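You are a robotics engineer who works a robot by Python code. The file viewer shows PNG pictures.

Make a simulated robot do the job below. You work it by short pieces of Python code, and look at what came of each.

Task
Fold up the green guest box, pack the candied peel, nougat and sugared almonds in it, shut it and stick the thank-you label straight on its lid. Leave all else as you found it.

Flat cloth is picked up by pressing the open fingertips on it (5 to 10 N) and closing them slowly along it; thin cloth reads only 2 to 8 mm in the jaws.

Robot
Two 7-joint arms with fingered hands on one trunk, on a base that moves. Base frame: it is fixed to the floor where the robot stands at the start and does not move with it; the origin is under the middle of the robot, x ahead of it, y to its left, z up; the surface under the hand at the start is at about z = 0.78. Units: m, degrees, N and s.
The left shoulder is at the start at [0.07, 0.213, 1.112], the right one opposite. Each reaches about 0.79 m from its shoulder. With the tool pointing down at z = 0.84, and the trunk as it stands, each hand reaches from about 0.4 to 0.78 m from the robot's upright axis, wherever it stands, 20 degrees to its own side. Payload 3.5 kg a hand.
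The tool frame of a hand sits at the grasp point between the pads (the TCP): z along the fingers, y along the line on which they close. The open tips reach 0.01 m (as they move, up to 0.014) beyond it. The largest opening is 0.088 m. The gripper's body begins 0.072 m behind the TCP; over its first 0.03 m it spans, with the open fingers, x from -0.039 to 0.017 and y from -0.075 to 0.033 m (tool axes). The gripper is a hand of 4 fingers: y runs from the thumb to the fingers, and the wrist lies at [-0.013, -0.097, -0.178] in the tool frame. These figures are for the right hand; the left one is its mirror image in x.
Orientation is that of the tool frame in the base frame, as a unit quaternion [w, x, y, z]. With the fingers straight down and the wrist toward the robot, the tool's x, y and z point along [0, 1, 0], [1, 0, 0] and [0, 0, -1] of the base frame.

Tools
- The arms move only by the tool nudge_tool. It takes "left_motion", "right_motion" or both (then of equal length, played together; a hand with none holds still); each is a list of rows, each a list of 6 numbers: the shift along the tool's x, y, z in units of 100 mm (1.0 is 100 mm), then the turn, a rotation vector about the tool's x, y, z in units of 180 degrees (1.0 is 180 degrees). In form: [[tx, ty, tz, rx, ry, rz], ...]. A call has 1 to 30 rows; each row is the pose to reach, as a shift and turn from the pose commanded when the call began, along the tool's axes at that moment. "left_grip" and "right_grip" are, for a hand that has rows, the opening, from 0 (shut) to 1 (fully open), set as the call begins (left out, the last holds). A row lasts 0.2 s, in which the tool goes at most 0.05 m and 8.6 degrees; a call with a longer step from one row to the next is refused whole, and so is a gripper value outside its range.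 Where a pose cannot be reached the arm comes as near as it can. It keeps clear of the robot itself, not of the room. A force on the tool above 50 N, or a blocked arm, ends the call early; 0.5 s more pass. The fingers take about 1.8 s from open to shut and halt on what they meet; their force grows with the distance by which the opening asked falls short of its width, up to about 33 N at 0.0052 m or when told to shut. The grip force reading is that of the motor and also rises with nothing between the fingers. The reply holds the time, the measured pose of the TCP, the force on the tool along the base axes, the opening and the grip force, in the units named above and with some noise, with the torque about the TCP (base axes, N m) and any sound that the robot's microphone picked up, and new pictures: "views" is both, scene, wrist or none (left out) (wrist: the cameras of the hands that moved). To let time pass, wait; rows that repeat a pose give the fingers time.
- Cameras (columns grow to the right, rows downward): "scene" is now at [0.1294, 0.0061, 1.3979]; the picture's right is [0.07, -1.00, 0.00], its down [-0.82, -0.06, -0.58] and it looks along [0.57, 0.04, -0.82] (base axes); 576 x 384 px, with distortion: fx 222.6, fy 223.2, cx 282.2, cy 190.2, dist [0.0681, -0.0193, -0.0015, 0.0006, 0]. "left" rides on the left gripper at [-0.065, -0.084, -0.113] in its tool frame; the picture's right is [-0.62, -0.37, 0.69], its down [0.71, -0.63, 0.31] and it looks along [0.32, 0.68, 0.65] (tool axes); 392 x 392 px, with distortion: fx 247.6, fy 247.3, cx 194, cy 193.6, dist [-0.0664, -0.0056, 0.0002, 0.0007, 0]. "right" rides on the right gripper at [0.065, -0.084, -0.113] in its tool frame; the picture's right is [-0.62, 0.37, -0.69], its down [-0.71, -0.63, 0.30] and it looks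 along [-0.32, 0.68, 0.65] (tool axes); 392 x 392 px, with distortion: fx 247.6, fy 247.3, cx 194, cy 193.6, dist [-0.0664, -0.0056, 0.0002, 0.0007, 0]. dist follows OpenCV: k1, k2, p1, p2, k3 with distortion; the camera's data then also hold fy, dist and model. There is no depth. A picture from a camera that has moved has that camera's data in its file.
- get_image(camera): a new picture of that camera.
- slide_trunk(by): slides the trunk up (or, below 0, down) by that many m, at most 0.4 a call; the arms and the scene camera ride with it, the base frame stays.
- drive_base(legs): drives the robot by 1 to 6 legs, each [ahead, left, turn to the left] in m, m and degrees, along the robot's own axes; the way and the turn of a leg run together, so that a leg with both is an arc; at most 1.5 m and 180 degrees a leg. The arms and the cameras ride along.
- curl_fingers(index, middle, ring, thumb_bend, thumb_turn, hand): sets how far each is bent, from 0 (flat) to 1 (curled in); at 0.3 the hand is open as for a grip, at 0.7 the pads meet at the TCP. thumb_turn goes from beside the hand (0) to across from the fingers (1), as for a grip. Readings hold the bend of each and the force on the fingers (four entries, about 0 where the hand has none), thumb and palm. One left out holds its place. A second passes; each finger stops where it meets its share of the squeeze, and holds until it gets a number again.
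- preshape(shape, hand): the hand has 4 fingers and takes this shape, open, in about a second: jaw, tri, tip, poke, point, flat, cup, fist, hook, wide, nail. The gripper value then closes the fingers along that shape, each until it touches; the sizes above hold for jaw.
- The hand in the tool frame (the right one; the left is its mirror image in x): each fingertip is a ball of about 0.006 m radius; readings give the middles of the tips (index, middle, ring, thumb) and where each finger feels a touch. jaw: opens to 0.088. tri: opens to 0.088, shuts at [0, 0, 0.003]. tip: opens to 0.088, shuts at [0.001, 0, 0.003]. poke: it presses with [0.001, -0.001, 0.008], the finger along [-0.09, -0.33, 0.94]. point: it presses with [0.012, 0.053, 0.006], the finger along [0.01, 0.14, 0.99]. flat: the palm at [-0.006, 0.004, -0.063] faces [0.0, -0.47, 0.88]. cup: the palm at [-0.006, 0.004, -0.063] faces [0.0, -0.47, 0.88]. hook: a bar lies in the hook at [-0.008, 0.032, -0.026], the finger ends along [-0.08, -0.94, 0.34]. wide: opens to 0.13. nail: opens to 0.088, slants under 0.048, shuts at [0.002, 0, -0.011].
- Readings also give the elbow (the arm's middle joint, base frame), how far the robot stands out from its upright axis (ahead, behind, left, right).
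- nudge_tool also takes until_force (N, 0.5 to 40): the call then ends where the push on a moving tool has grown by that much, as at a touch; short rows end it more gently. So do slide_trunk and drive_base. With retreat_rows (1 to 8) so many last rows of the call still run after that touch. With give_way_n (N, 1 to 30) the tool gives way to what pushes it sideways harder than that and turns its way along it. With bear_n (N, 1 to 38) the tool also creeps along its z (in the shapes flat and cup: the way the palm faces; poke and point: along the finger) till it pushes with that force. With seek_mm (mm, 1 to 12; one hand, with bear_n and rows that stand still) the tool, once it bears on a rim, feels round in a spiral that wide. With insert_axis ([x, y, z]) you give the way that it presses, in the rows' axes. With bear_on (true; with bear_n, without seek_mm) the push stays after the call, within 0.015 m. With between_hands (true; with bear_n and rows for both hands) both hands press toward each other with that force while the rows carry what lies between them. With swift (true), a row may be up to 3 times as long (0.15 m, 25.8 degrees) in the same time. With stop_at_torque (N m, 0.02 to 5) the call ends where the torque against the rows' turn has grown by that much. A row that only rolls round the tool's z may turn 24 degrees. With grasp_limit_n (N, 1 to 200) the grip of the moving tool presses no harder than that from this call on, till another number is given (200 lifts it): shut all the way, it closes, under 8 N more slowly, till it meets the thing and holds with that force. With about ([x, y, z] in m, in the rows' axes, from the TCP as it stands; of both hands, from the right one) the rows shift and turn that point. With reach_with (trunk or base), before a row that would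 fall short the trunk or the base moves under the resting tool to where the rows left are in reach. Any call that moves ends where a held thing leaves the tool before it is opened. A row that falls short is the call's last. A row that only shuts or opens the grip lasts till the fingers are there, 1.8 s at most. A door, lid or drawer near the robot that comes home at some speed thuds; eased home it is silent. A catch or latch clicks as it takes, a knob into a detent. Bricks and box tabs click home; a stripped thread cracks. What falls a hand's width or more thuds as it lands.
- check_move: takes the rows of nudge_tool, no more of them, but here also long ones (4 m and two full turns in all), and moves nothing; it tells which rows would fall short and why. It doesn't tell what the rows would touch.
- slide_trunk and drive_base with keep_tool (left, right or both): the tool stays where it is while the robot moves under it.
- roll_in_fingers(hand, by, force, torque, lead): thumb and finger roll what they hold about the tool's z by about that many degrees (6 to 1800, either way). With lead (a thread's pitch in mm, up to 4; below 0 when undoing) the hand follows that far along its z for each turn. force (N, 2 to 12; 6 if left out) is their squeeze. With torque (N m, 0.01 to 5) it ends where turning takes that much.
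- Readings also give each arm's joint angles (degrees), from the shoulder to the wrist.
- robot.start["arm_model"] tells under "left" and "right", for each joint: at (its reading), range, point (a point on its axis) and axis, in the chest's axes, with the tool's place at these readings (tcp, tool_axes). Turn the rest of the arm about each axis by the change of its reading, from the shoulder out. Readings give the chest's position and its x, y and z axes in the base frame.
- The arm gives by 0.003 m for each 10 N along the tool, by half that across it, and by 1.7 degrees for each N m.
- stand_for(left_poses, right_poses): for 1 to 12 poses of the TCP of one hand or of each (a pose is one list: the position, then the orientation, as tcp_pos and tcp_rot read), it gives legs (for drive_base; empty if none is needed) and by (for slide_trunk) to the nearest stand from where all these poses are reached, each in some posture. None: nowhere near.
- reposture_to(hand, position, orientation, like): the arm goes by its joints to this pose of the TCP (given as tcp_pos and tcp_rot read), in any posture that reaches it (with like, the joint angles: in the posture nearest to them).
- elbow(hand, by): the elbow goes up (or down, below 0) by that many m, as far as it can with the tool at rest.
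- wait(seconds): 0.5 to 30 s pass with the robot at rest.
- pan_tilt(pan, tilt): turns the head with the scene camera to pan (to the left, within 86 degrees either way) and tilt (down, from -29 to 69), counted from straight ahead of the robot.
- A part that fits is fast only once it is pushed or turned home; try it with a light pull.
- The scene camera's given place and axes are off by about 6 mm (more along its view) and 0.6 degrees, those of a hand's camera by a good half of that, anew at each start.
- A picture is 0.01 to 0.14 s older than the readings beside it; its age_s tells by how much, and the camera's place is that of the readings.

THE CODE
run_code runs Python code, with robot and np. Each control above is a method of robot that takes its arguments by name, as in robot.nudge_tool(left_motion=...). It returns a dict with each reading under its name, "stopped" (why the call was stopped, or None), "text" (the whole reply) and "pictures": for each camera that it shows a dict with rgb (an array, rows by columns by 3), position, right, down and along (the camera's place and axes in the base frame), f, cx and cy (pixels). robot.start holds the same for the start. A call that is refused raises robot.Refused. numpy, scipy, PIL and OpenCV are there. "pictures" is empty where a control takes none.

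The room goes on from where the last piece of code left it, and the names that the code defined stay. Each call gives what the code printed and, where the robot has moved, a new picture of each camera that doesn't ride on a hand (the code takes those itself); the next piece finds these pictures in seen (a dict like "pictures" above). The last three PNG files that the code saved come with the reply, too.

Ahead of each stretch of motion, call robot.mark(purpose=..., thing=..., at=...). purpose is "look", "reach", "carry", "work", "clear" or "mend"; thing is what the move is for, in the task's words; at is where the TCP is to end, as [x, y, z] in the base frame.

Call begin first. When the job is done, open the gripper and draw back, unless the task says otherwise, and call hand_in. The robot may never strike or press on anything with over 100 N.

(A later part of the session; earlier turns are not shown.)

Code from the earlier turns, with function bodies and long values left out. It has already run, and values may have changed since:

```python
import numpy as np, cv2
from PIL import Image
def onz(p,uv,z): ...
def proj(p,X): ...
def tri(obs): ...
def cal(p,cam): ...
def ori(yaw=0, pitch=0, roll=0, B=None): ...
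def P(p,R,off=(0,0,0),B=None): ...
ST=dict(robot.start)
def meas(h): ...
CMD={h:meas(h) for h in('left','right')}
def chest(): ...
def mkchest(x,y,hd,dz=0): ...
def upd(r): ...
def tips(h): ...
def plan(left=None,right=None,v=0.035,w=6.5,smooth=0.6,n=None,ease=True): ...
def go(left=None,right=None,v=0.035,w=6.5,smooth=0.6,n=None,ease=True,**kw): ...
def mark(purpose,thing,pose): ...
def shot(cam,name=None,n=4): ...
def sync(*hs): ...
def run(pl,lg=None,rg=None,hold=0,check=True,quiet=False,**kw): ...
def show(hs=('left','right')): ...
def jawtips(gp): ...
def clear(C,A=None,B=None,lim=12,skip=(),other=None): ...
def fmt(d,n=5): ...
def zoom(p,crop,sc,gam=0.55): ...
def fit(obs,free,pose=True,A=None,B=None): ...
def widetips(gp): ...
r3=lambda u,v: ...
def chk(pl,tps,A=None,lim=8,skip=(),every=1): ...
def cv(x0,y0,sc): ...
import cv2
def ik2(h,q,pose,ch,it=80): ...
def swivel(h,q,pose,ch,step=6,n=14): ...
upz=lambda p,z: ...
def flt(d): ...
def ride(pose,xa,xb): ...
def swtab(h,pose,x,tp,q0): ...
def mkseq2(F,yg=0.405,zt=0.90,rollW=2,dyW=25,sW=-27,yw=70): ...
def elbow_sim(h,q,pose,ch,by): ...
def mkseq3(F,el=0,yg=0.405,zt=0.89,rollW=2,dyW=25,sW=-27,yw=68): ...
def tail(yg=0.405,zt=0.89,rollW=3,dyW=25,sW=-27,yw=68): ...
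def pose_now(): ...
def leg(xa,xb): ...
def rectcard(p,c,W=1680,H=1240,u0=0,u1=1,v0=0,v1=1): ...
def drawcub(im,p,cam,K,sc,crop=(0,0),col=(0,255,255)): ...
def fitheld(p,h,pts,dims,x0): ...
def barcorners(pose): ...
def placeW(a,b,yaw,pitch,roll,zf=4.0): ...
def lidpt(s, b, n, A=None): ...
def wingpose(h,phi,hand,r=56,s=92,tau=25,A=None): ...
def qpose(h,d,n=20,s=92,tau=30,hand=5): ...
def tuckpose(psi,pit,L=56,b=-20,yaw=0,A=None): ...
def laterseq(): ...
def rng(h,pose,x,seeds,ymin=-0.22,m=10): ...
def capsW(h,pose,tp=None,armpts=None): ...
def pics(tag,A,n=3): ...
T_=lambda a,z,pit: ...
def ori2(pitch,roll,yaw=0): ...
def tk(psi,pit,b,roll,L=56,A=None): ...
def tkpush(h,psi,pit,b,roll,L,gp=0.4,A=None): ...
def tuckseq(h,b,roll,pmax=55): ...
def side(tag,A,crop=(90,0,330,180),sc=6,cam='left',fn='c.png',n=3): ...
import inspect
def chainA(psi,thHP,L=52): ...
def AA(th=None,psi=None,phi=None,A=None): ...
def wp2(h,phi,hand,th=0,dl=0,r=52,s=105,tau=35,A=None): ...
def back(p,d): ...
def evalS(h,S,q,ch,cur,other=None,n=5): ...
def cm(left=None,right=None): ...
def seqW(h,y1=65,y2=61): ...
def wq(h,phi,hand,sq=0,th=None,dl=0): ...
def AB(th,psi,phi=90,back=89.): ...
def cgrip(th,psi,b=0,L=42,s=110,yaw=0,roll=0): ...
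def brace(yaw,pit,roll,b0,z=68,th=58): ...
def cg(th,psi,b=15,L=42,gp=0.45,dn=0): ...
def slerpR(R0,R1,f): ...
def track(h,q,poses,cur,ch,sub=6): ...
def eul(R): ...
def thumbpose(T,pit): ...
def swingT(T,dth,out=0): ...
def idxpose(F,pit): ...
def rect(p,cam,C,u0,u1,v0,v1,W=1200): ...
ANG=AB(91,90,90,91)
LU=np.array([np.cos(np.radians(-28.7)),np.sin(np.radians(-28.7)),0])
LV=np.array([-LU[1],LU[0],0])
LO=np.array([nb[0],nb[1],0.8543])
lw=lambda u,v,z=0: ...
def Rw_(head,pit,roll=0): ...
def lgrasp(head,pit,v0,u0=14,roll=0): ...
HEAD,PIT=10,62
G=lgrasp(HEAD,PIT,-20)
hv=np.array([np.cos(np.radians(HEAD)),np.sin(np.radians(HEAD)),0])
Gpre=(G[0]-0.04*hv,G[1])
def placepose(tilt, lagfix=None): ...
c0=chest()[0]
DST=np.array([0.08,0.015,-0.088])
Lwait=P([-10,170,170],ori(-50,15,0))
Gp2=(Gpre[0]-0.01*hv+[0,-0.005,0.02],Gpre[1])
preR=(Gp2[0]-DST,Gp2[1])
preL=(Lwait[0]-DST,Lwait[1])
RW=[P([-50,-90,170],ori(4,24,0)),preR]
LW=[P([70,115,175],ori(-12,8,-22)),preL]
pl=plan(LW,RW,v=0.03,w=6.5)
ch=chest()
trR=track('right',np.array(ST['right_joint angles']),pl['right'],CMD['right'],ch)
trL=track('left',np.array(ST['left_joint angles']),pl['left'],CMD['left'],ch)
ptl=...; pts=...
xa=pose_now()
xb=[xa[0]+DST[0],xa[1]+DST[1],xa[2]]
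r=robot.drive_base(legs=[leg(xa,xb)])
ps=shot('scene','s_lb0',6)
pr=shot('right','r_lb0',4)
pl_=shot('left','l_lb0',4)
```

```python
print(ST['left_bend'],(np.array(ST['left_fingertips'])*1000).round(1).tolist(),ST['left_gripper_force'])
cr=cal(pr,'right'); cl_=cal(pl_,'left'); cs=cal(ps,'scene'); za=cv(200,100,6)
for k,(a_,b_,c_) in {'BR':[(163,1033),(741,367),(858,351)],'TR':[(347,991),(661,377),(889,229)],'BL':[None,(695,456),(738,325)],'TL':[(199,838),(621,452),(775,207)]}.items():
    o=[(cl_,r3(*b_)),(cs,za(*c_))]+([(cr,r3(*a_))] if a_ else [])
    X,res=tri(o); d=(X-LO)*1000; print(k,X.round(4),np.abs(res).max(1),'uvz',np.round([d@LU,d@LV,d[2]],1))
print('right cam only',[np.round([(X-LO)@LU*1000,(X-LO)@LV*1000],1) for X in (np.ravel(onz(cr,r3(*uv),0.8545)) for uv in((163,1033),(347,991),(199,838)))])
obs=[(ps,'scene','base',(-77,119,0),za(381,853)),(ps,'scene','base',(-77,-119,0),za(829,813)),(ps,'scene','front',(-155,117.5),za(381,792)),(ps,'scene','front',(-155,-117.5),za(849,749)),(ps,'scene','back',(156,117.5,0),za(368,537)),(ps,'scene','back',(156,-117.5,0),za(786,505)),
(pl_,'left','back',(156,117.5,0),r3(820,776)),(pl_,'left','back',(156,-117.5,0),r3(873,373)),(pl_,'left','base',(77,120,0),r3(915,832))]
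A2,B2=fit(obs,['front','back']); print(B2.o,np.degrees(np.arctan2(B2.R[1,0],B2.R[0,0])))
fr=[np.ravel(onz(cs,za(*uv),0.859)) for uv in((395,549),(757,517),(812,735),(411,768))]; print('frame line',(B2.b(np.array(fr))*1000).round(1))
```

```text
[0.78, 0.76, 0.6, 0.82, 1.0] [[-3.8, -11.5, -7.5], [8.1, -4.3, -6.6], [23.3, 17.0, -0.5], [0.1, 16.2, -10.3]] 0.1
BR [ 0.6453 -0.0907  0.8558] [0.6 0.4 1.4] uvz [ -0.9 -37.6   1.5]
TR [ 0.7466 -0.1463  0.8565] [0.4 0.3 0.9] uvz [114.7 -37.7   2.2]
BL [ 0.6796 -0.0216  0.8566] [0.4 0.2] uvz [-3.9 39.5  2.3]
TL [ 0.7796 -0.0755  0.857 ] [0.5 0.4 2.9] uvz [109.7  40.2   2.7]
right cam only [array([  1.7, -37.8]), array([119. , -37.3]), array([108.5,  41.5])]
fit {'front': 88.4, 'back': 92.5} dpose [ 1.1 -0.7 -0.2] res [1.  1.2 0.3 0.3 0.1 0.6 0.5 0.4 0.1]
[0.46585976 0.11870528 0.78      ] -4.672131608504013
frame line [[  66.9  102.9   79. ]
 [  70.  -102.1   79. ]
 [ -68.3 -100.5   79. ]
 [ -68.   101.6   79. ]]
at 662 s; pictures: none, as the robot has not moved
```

```python
BX=B2; ANG['back']=91; LO=LO+LU*0.0+LV*0.001+[0,0,0.0007]
G=lgrasp(HEAD,PIT,-19,u0=13.5); Gpre=(G[0]-0.027*hv+[0,0,0.001],G[1])
mark('reach','thank-you label',Gpre)
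r=robot.slide_trunk(by=-0.086); upd(r); sync(); print(pose_now(),meas('right')[0])
pl=plan(right=[(Gpre[0]-0.012*hv+[0,0,.002],G[1]),Gpre],v=0.01); pl['left']=[CMD['left']]*len(pl['right'])
chk({'right':pl['right']},{'right':widetips(.22),'left':jawtips(.5)},ANG,lim=14)
r=run(pl,lg=0.8,hold=1,grasp_limit_n=200)
print(ST['left_bend'])
pr=shot('right','r_lb1',4); pl_=shot('left','l_lb1',4)
def drawlab(p,cam,C,sc=3,crop=(0,0,392,392),gam=0.6):
    im=zoom(p,crop,sc,gam); c=cal(p,cam); X=np.vstack([np.linspace(C[i],C[(i+1)%4],30) for i in range(4)])
    for u,v in proj(c,X): cv2.circle(im,(int(round((u-crop[0]+.5)*sc-.5)),int(round((v-crop[1]+.5)*sc-.5))),1,(255,40,40),-1)
    return im
LC=np.array([lw(0,39),lw(0,-39),lw(118.6,-39),lw(118.6,39)])
Image.fromarray(drawlab(pr,'right',LC)).save('b.png'); Image.fromarray(drawlab(pl_,'left',LC)).save('c.png')
```

```text
[-0.0406, 0.2652, -1.9, -0.008500000000000174] [ 0.6142 -0.0963  0.8736]
0  r e0.000 mg6 y-0.197 | r: 
1  r e0.000 mg8 y-0.192 | r: label/mid3:23 label/idx3:24 label/th3:25
2  r e0.000 mg10 y-0.188 | r: label/mid3:16 label/idx3:18 label/th3:22 label/ring3:22
3  r e0.000 mg13 y-0.184 | r: label/mid3:14 label/idx3:14 label/th3:18 label/ring3:18
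4  r e0.000 mg15 y-0.183 | r: label/idx3:13 label/mid3:13 label/th3:15 label/ring3:16
t 665.7 stopped: None
  !! ['stops so far: 1']
  right tcp [ 188.6 -186.6   77.5] err [0.3 3.  0.1] F [ 0.1  0.7 -0.1] mF None w 0.0274 ff [0.0, 0.1, 0.1, 0.1, 0.1, 0.0] q [ 87.  26.  -6.  55. -70.  52. -49.] elb [ 0.28 -0.09  1.06]
     tips [[199.0, -178.4, 93.9], [203.6, -192.1, 93.2], [203.5, -206.8, 94.6], [181.6, -188.3, 57.8]] touch None
  left tcp [-10.7 169.6 170.7] err [ 1.8  2.3 -1.9] F [-1.3 -0.  -0.1] mF None w 0.0715 ff [0.0, 0.0, 0.0, 0.0, 0.1, 0.0] q [132.  34.  40. 117.   7.   4. -61.] elb [0.25 0.62 1.26]
     tips [[12.1, 135.1, 177.8], [22.4, 145.2, 179.6], [33.4, 155.0, 179.9], [-36.3, 199.8, 156.6]] touch None
[0.38, 0.38, 0.38, 0.38, 0.98]
at 666 s; pictures: scene, b.png, c.png
```

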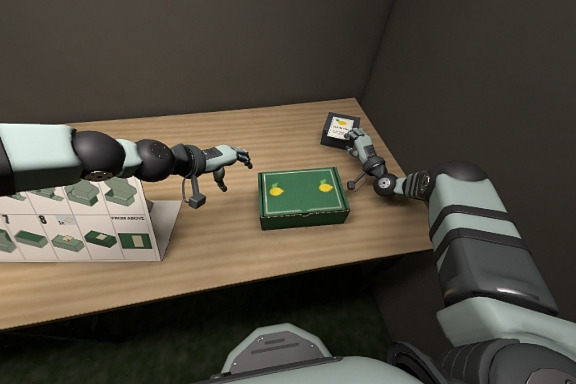

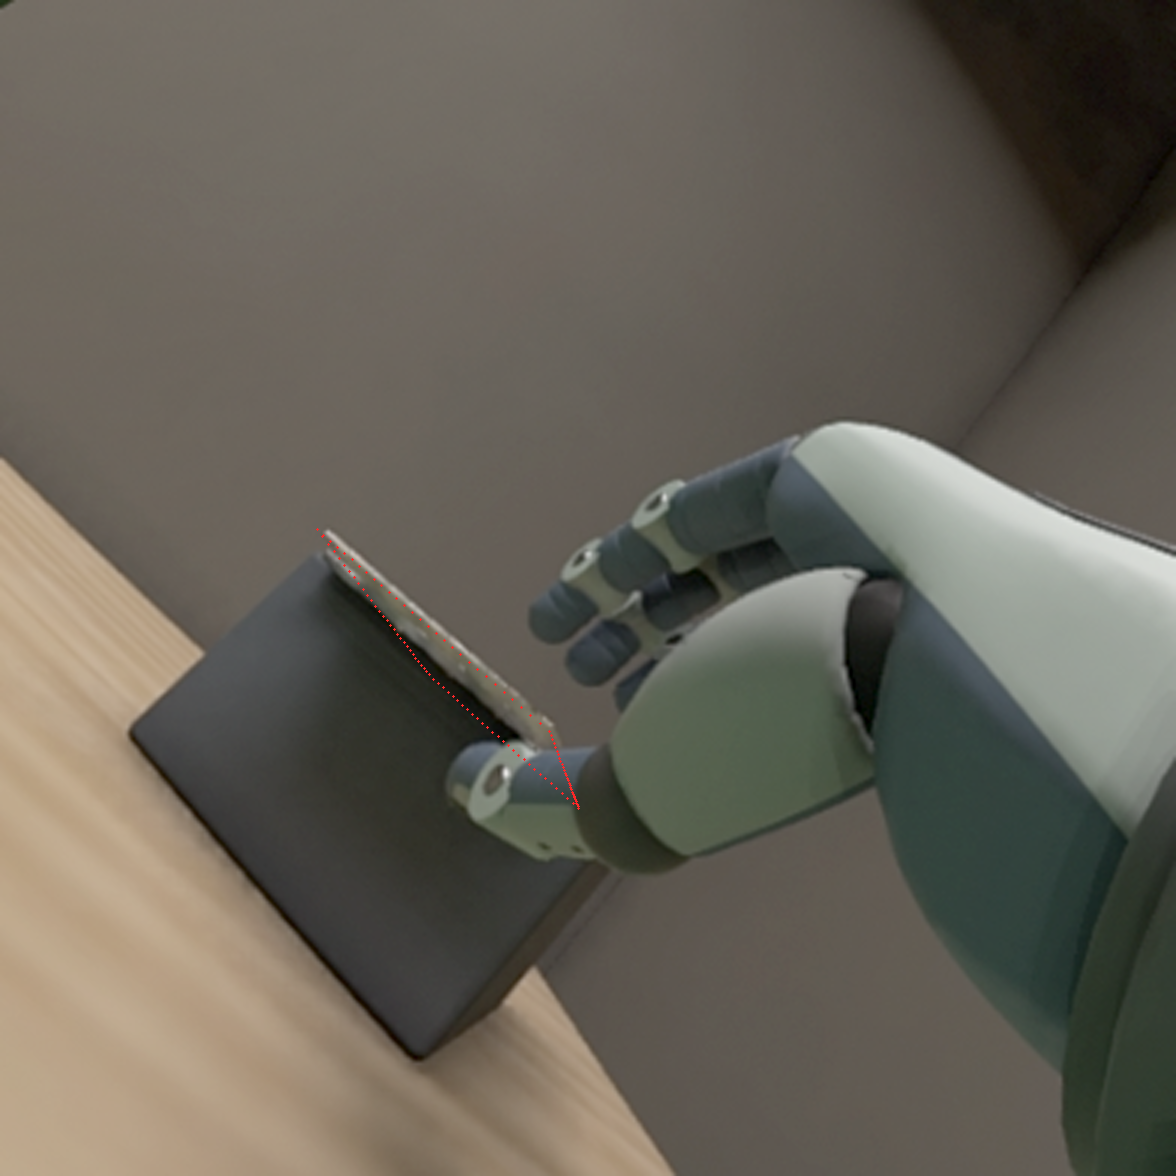

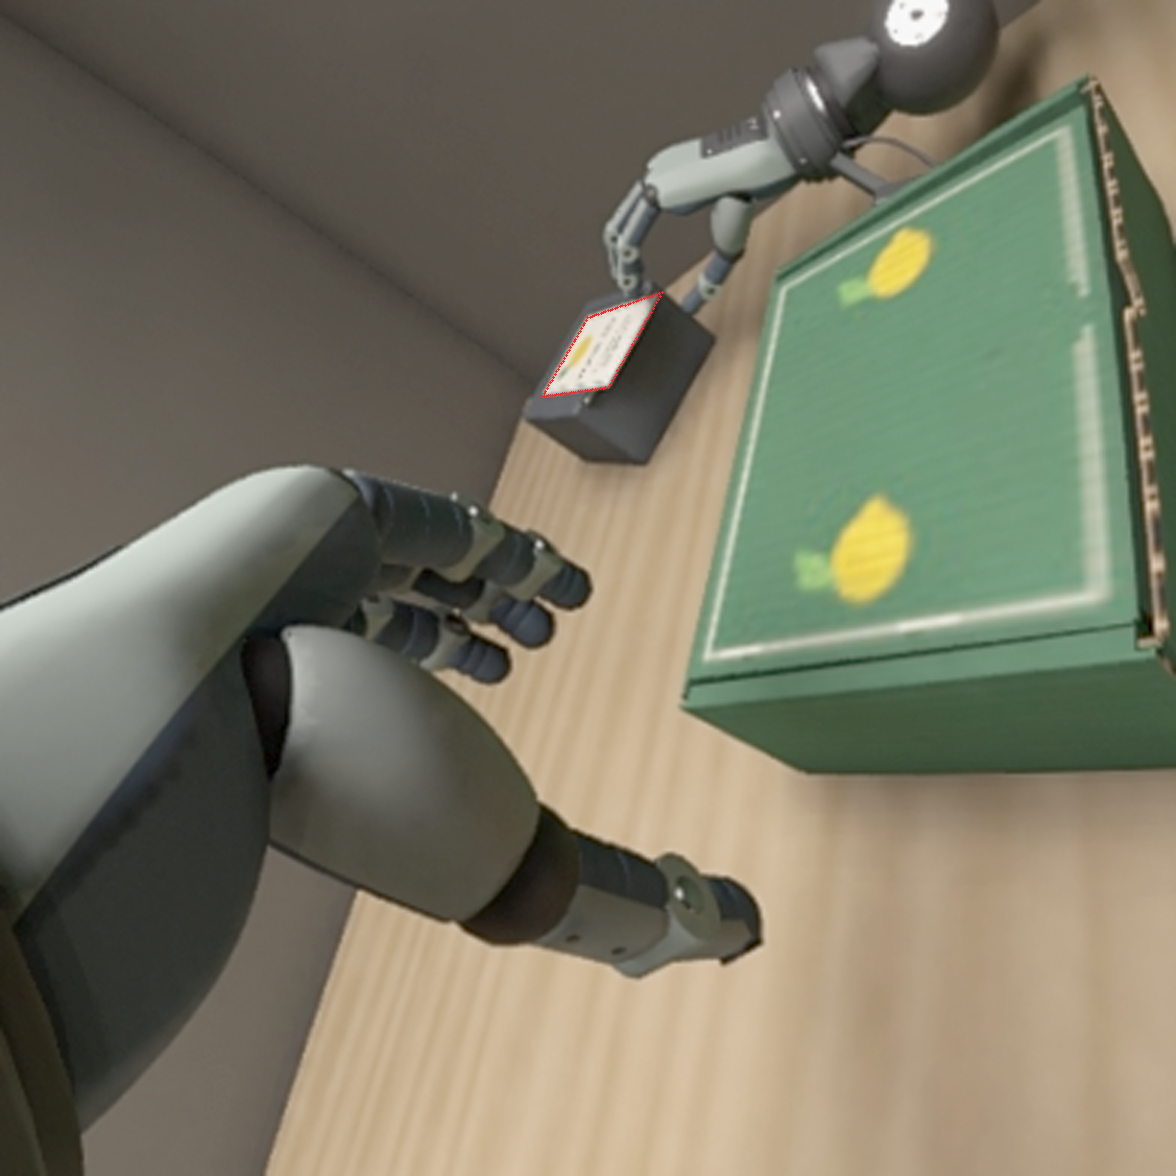

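```python
LO=LO+[0,0,0.0015]; G=upz(lgrasp(HEAD,PIT,-18,u0=14),0.001)
mark('reach','thank-you label',G)
r=go(right=[G],v=0.009,quiet=True)
if not r['stopped']: r=run({'right':[G]},rg=0,hold=2,grasp_limit_n=8)
print(ST['right_ft_torque'],ST['right_gripper_force'],[np.round([(X-LO)@LU*1000,(X-LO)@LV*1000,(X-LO)[2]*1000],1).tolist() for X in tips('right')])
pr=shot('right','r_lb2',4); pl_=shot('left','l_lb2',4); ps=shot('scene','s_lb2',4)
LC=np.array([lw(0,39),lw(0,-39),lw(118.6,-39),lw(118.6,39)])
Image.fromarray(drawlab(pr,'right',LC)).save('b.png'); Image.fromarray(drawlab(pl_,'left',LC,8,(160,40,300,170))).save('c.png'); Image.fromarray(drawlab(ps,'scene',LC,14,(310,100,390,170))).save('a.png')
```

```text
t 669.0 stopped: None
  !! ['stops so far: 1']
  right tcp [ 214.3 -179.9   80.4] err [-1.   2.   1.5] F [-1.1  0.2  1.8] mF [-0.02  0.14  0.31] w 0.0 ff [2.8, 5.3, 2.7, 0.0, 9.1, 0.0] q [ 85.  25.  -2.  48. -61.  49. -42.] elb [ 0.28 -0.09  1.05]
     tips [[217.2, -173.6, 82.2], [221.8, -188.2, 83.0], [220.8, -202.5, 82.4], [214.0, -179.8, 72.8]] touch [[216.9, -173.9, 77.9], [224.4, -189.3, 78.5], [222.1, -203.4, 78.1], [203.9, -181.9, 78.1]]
[-0.07, -0.15, 0.0] 8.3 [[10.2, -11.3, 5.7], [20.4, -22.7, 6.5], [25.3, -36.2, 5.9], [9.9, -18.2, -3.7]]
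at 669 s; pictures: scene, b.png, c.png, a.png
```

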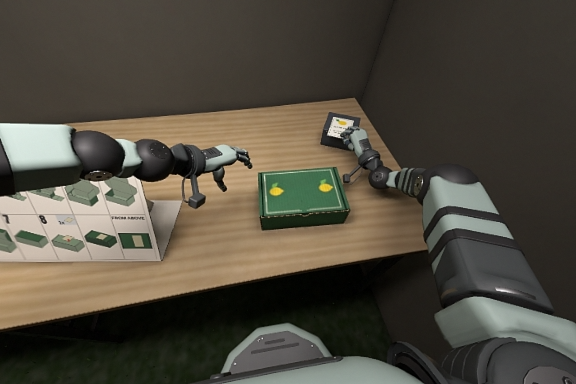

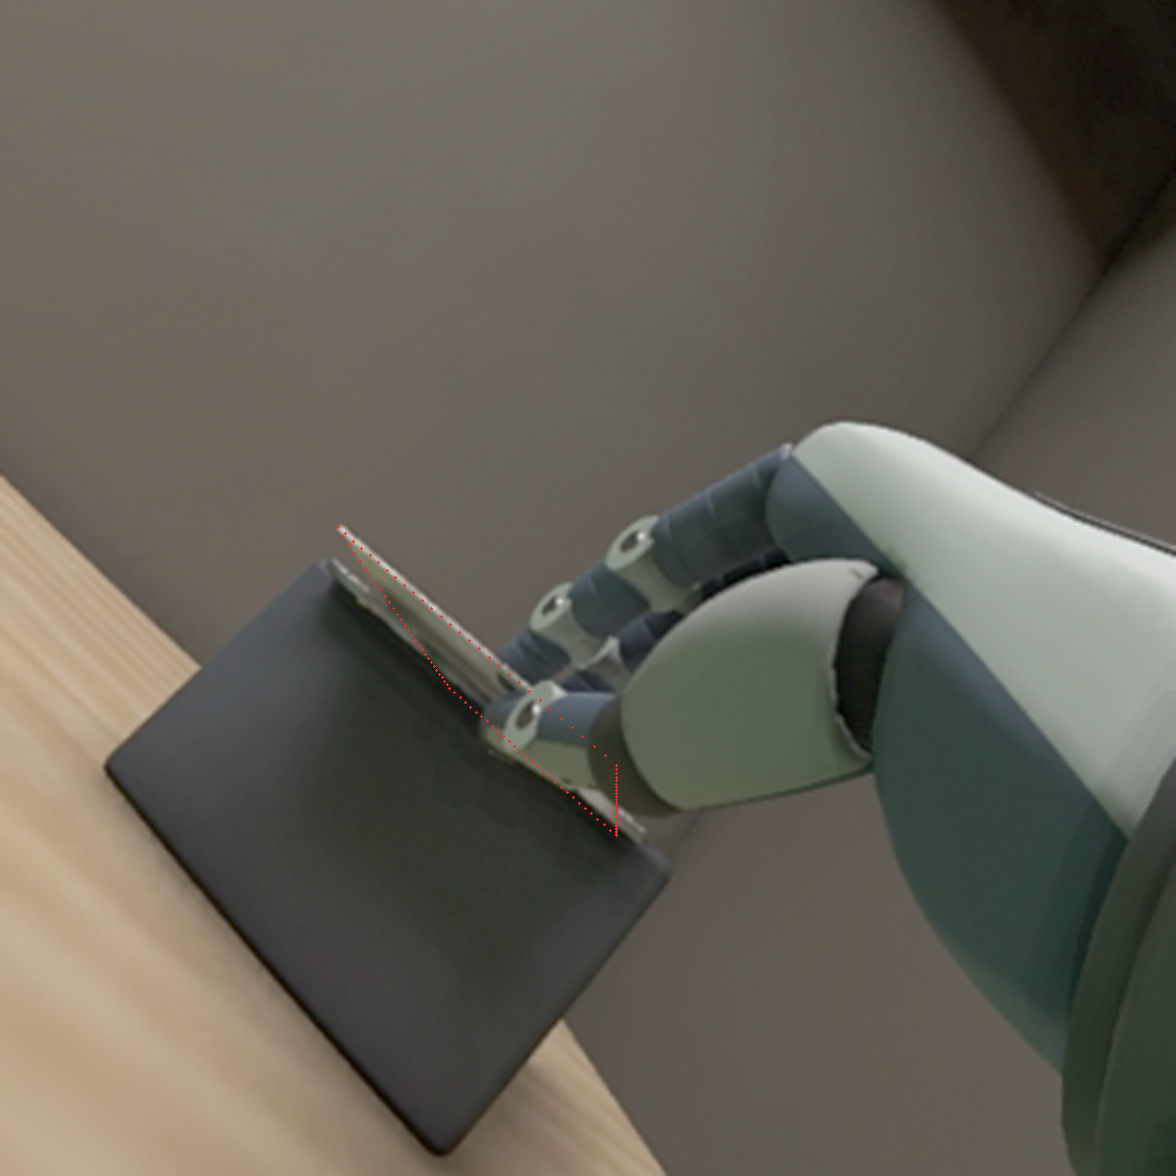

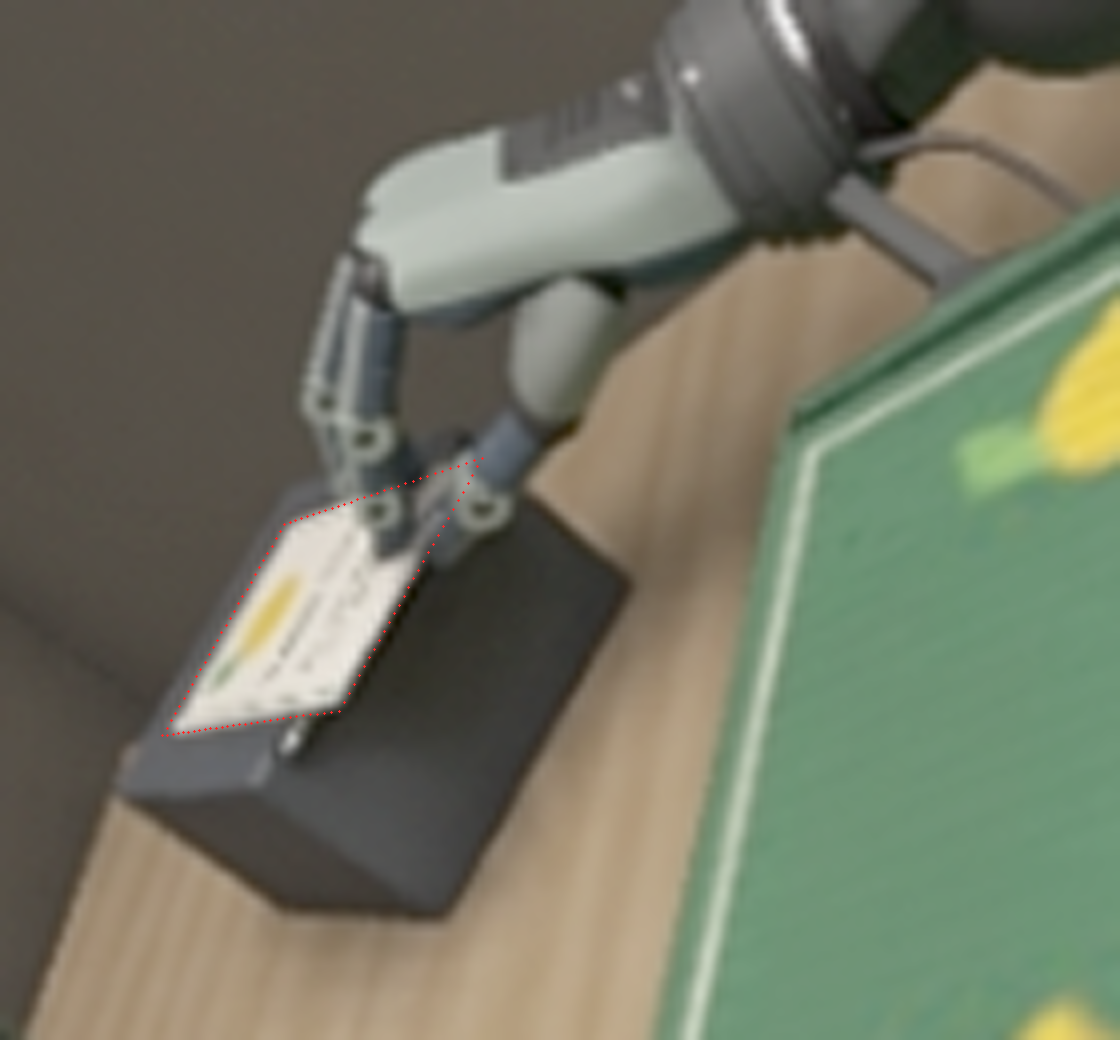

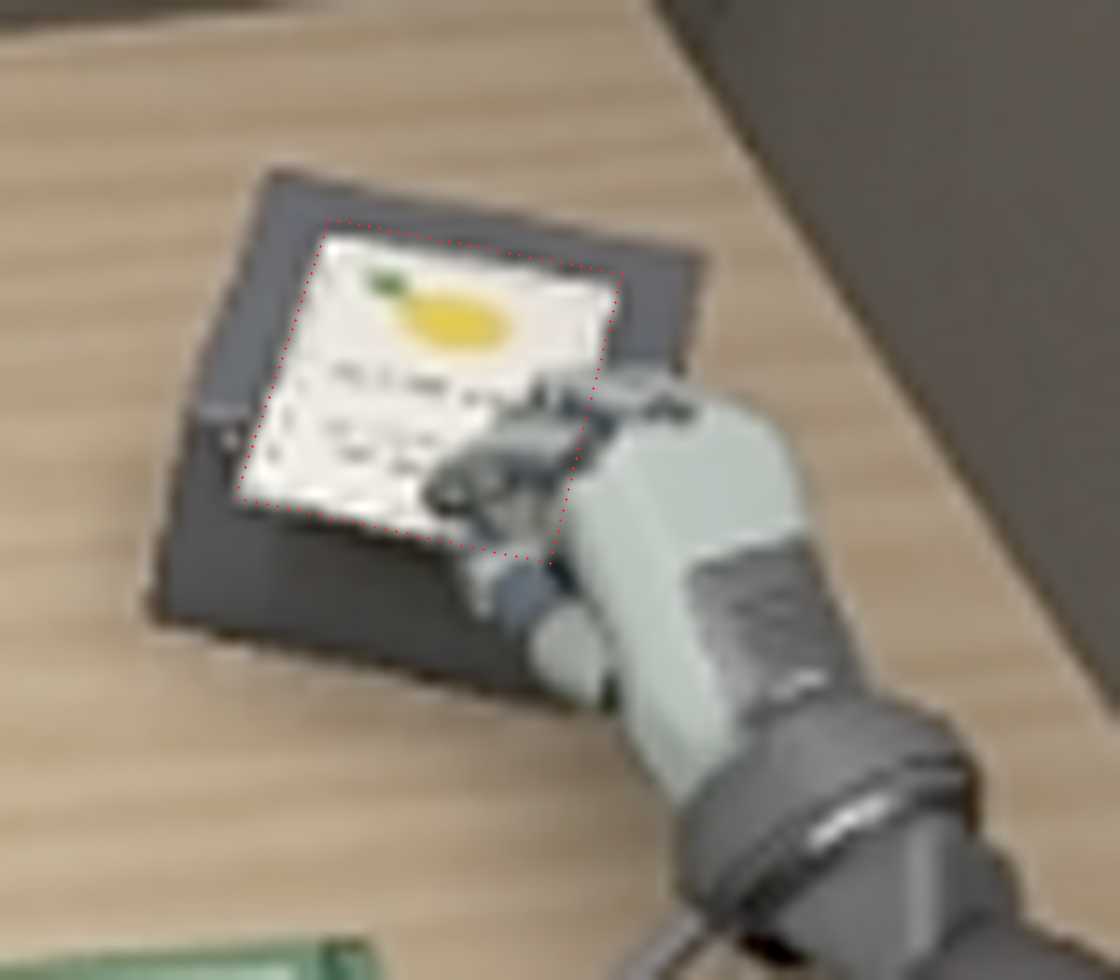

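```python
G1=(G[0]+LU*0.001+[0,0,0.012],G[1]); G2=(G[0]+LU*0.003+[0,0,0.026],G[1])
mark('carry','thank-you label',G2)
r=go(right=[G1,G2],v=0.004,until_force=4)
print(ST['right_ft_torque'],ST['right_gripper_force'])
pr=shot('right','r_lb3',4); pl_=shot('left','l_lb3',4); ps=shot('scene','s_lb3',4)
Image.fromarray(drawlab(pr,'right',LC)).save('b.png'); Image.fromarray(drawlab(pl_,'left',LC,8,(160,40,300,170))).save('c.png'); Image.fromarray(drawlab(ps,'scene',LC,14,(310,100,390,170))).save('a.png')
```

```text
t 671.0 stopped: None
  !! ['stops so far: 1']
  right tcp [ 217.9 -182.   105. ] err [-0.1  1.2  0.1] F [-0.8 -0.5 -0.4] mF None w 0.0 ff [3.6, 1.9, 0.5, 0.0, 5.8, 0.0] q [ 90.  26.  -4.  53. -62.  48. -43.] elb [ 0.29 -0.09  1.08]
     tips [[220.8, -175.7, 106.8], [224.7, -189.1, 106.0], [223.8, -204.5, 105.0], [216.1, -181.0, 99.2]] touch [[220.4, -175.2, 103.1], [223.4, -188.7, 101.7], [221.6, -203.8, 100.3], [218.1, -181.7, 102.8]]
[0.03, -0.03, 0.0] 8.2
at 671 s; pictures: scene, b.png, c.png, a.png
```

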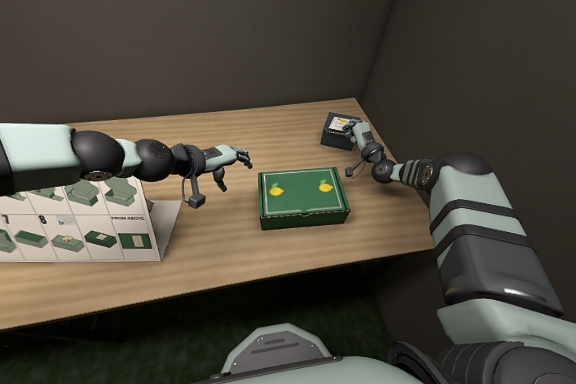

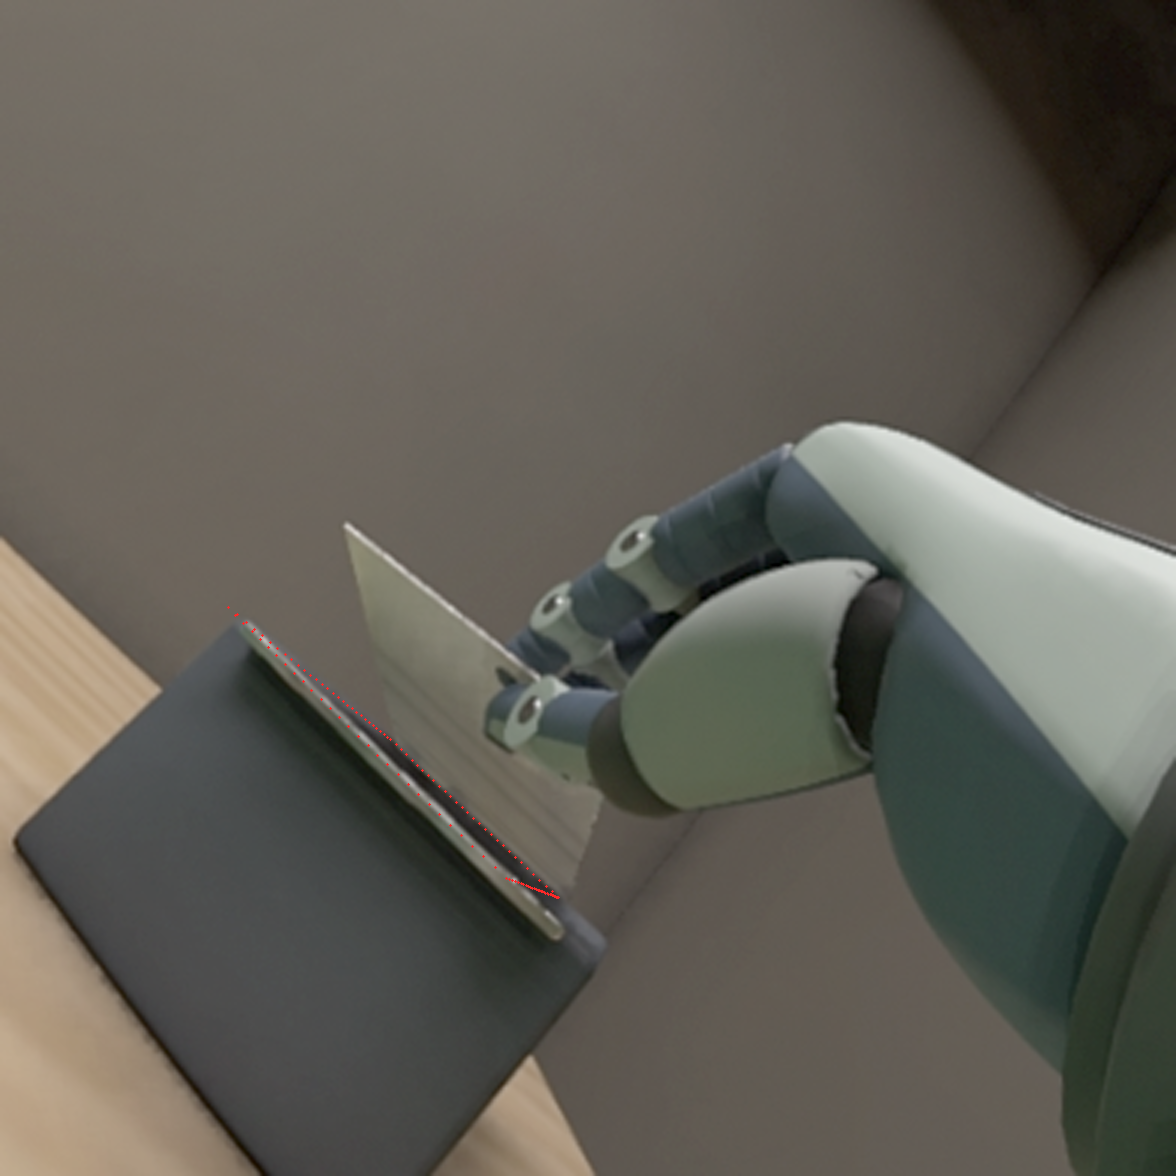

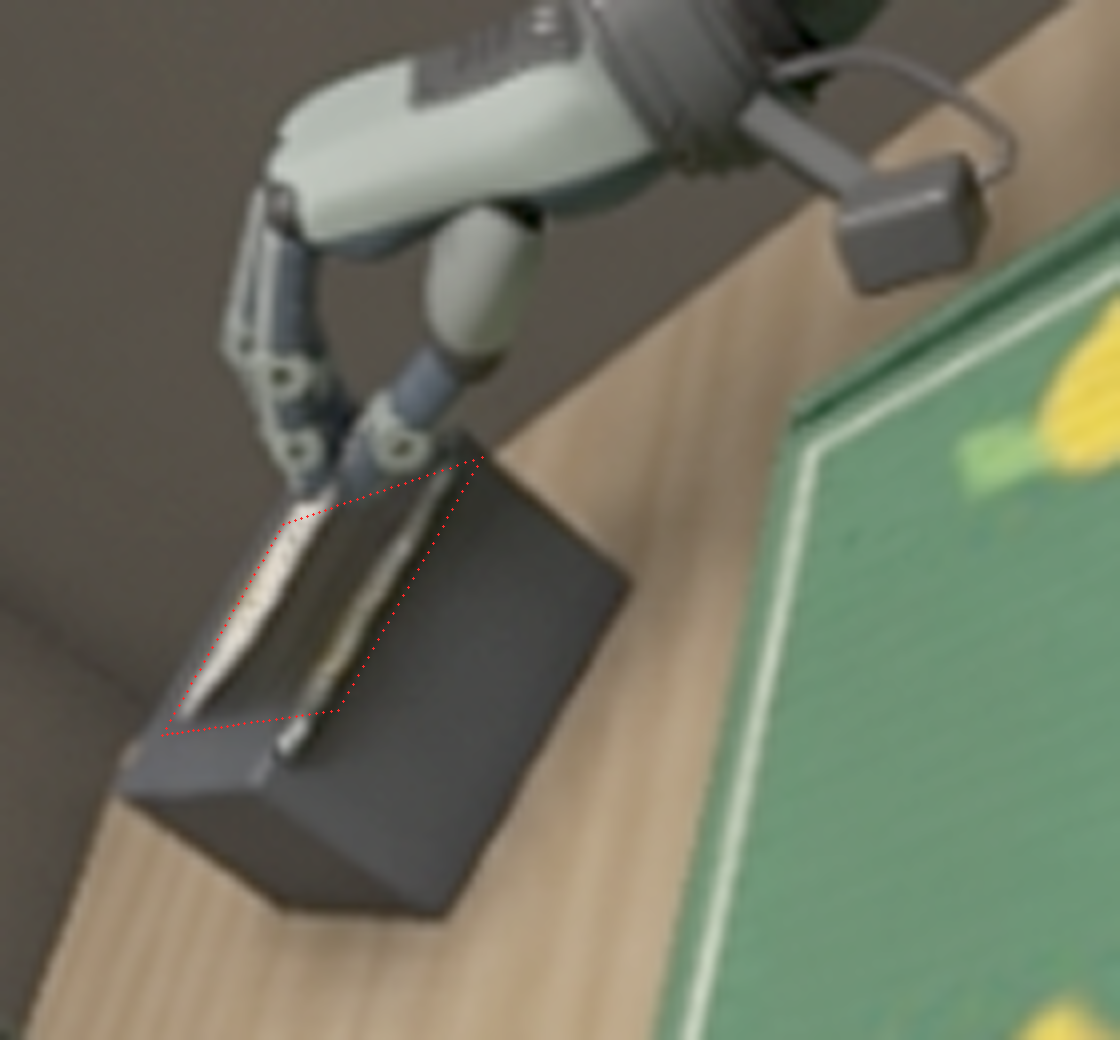

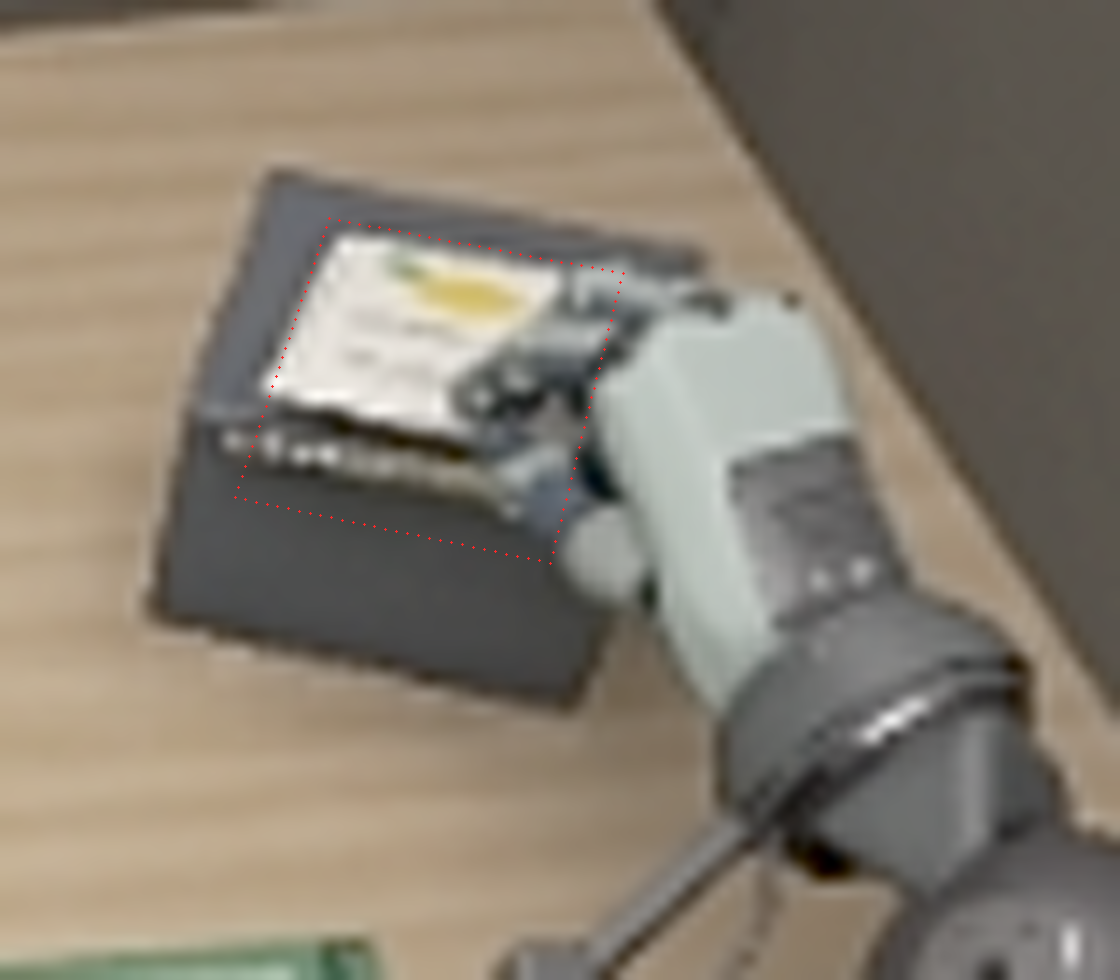

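```python
G3=(G[0]+LU*0.005+[0,0,0.05],G[1]); G4=(G[0]+[-0.025,0.012,0.085],G[1])
mark('carry','thank-you label',G4)
r=go(right=[G3,G4],v=0.014)
print(ST['right_ft_torque'],ST['right_gripper_force'],(np.array(ST['right_fingertips'])*1000).round(1).tolist())
pr=shot('right','r_lb4',6); pl_=shot('left','l_lb4',6); ps=shot('scene','s_lb4',6)
Image.fromarray(zoom(pr,(80,150,260,330),7,0.6)).save('b.png'); Image.fromarray(zoom(pl_,(130,10,270,150),8,0.6)).save('c.png'); Image.fromarray(zoom(ps,(310,90,390,160),14,0.6)).save('a.png')
```

```text
t 672.8 stopped: None
  !! ['stops so far: 1']
  right tcp [ 187.8 -170.1  163.8] err [-1.6  2.  -0.1] F [-0.4  0.3  0.1] mF None w 0.0 ff [3.7, 1.4, 0.7, 0.0, 6.0, 0.0] q [106.  26. -10.  74. -70.  49. -54.] elb [ 0.28 -0.09  1.15]
     tips [[190.5, -164.2, 166.8], [194.0, -177.4, 163.8], [192.7, -192.2, 163.6], [186.6, -168.9, 158.4]] touch [[189.0, -162.9, 163.4], [191.6, -177.3, 160.0], [189.9, -191.8, 159.6], [189.3, -170.0, 162.1]]
[0.04, 0.01, 0.0] 8.4 [[5.0, 4.6, 2.2], [-8.7, 2.0, 3.6], [-22.6, -0.6, -0.7], [1.4, -5.2, 1.8]]
at 673 s; pictures: scene, b.png, c.png, a.png
```

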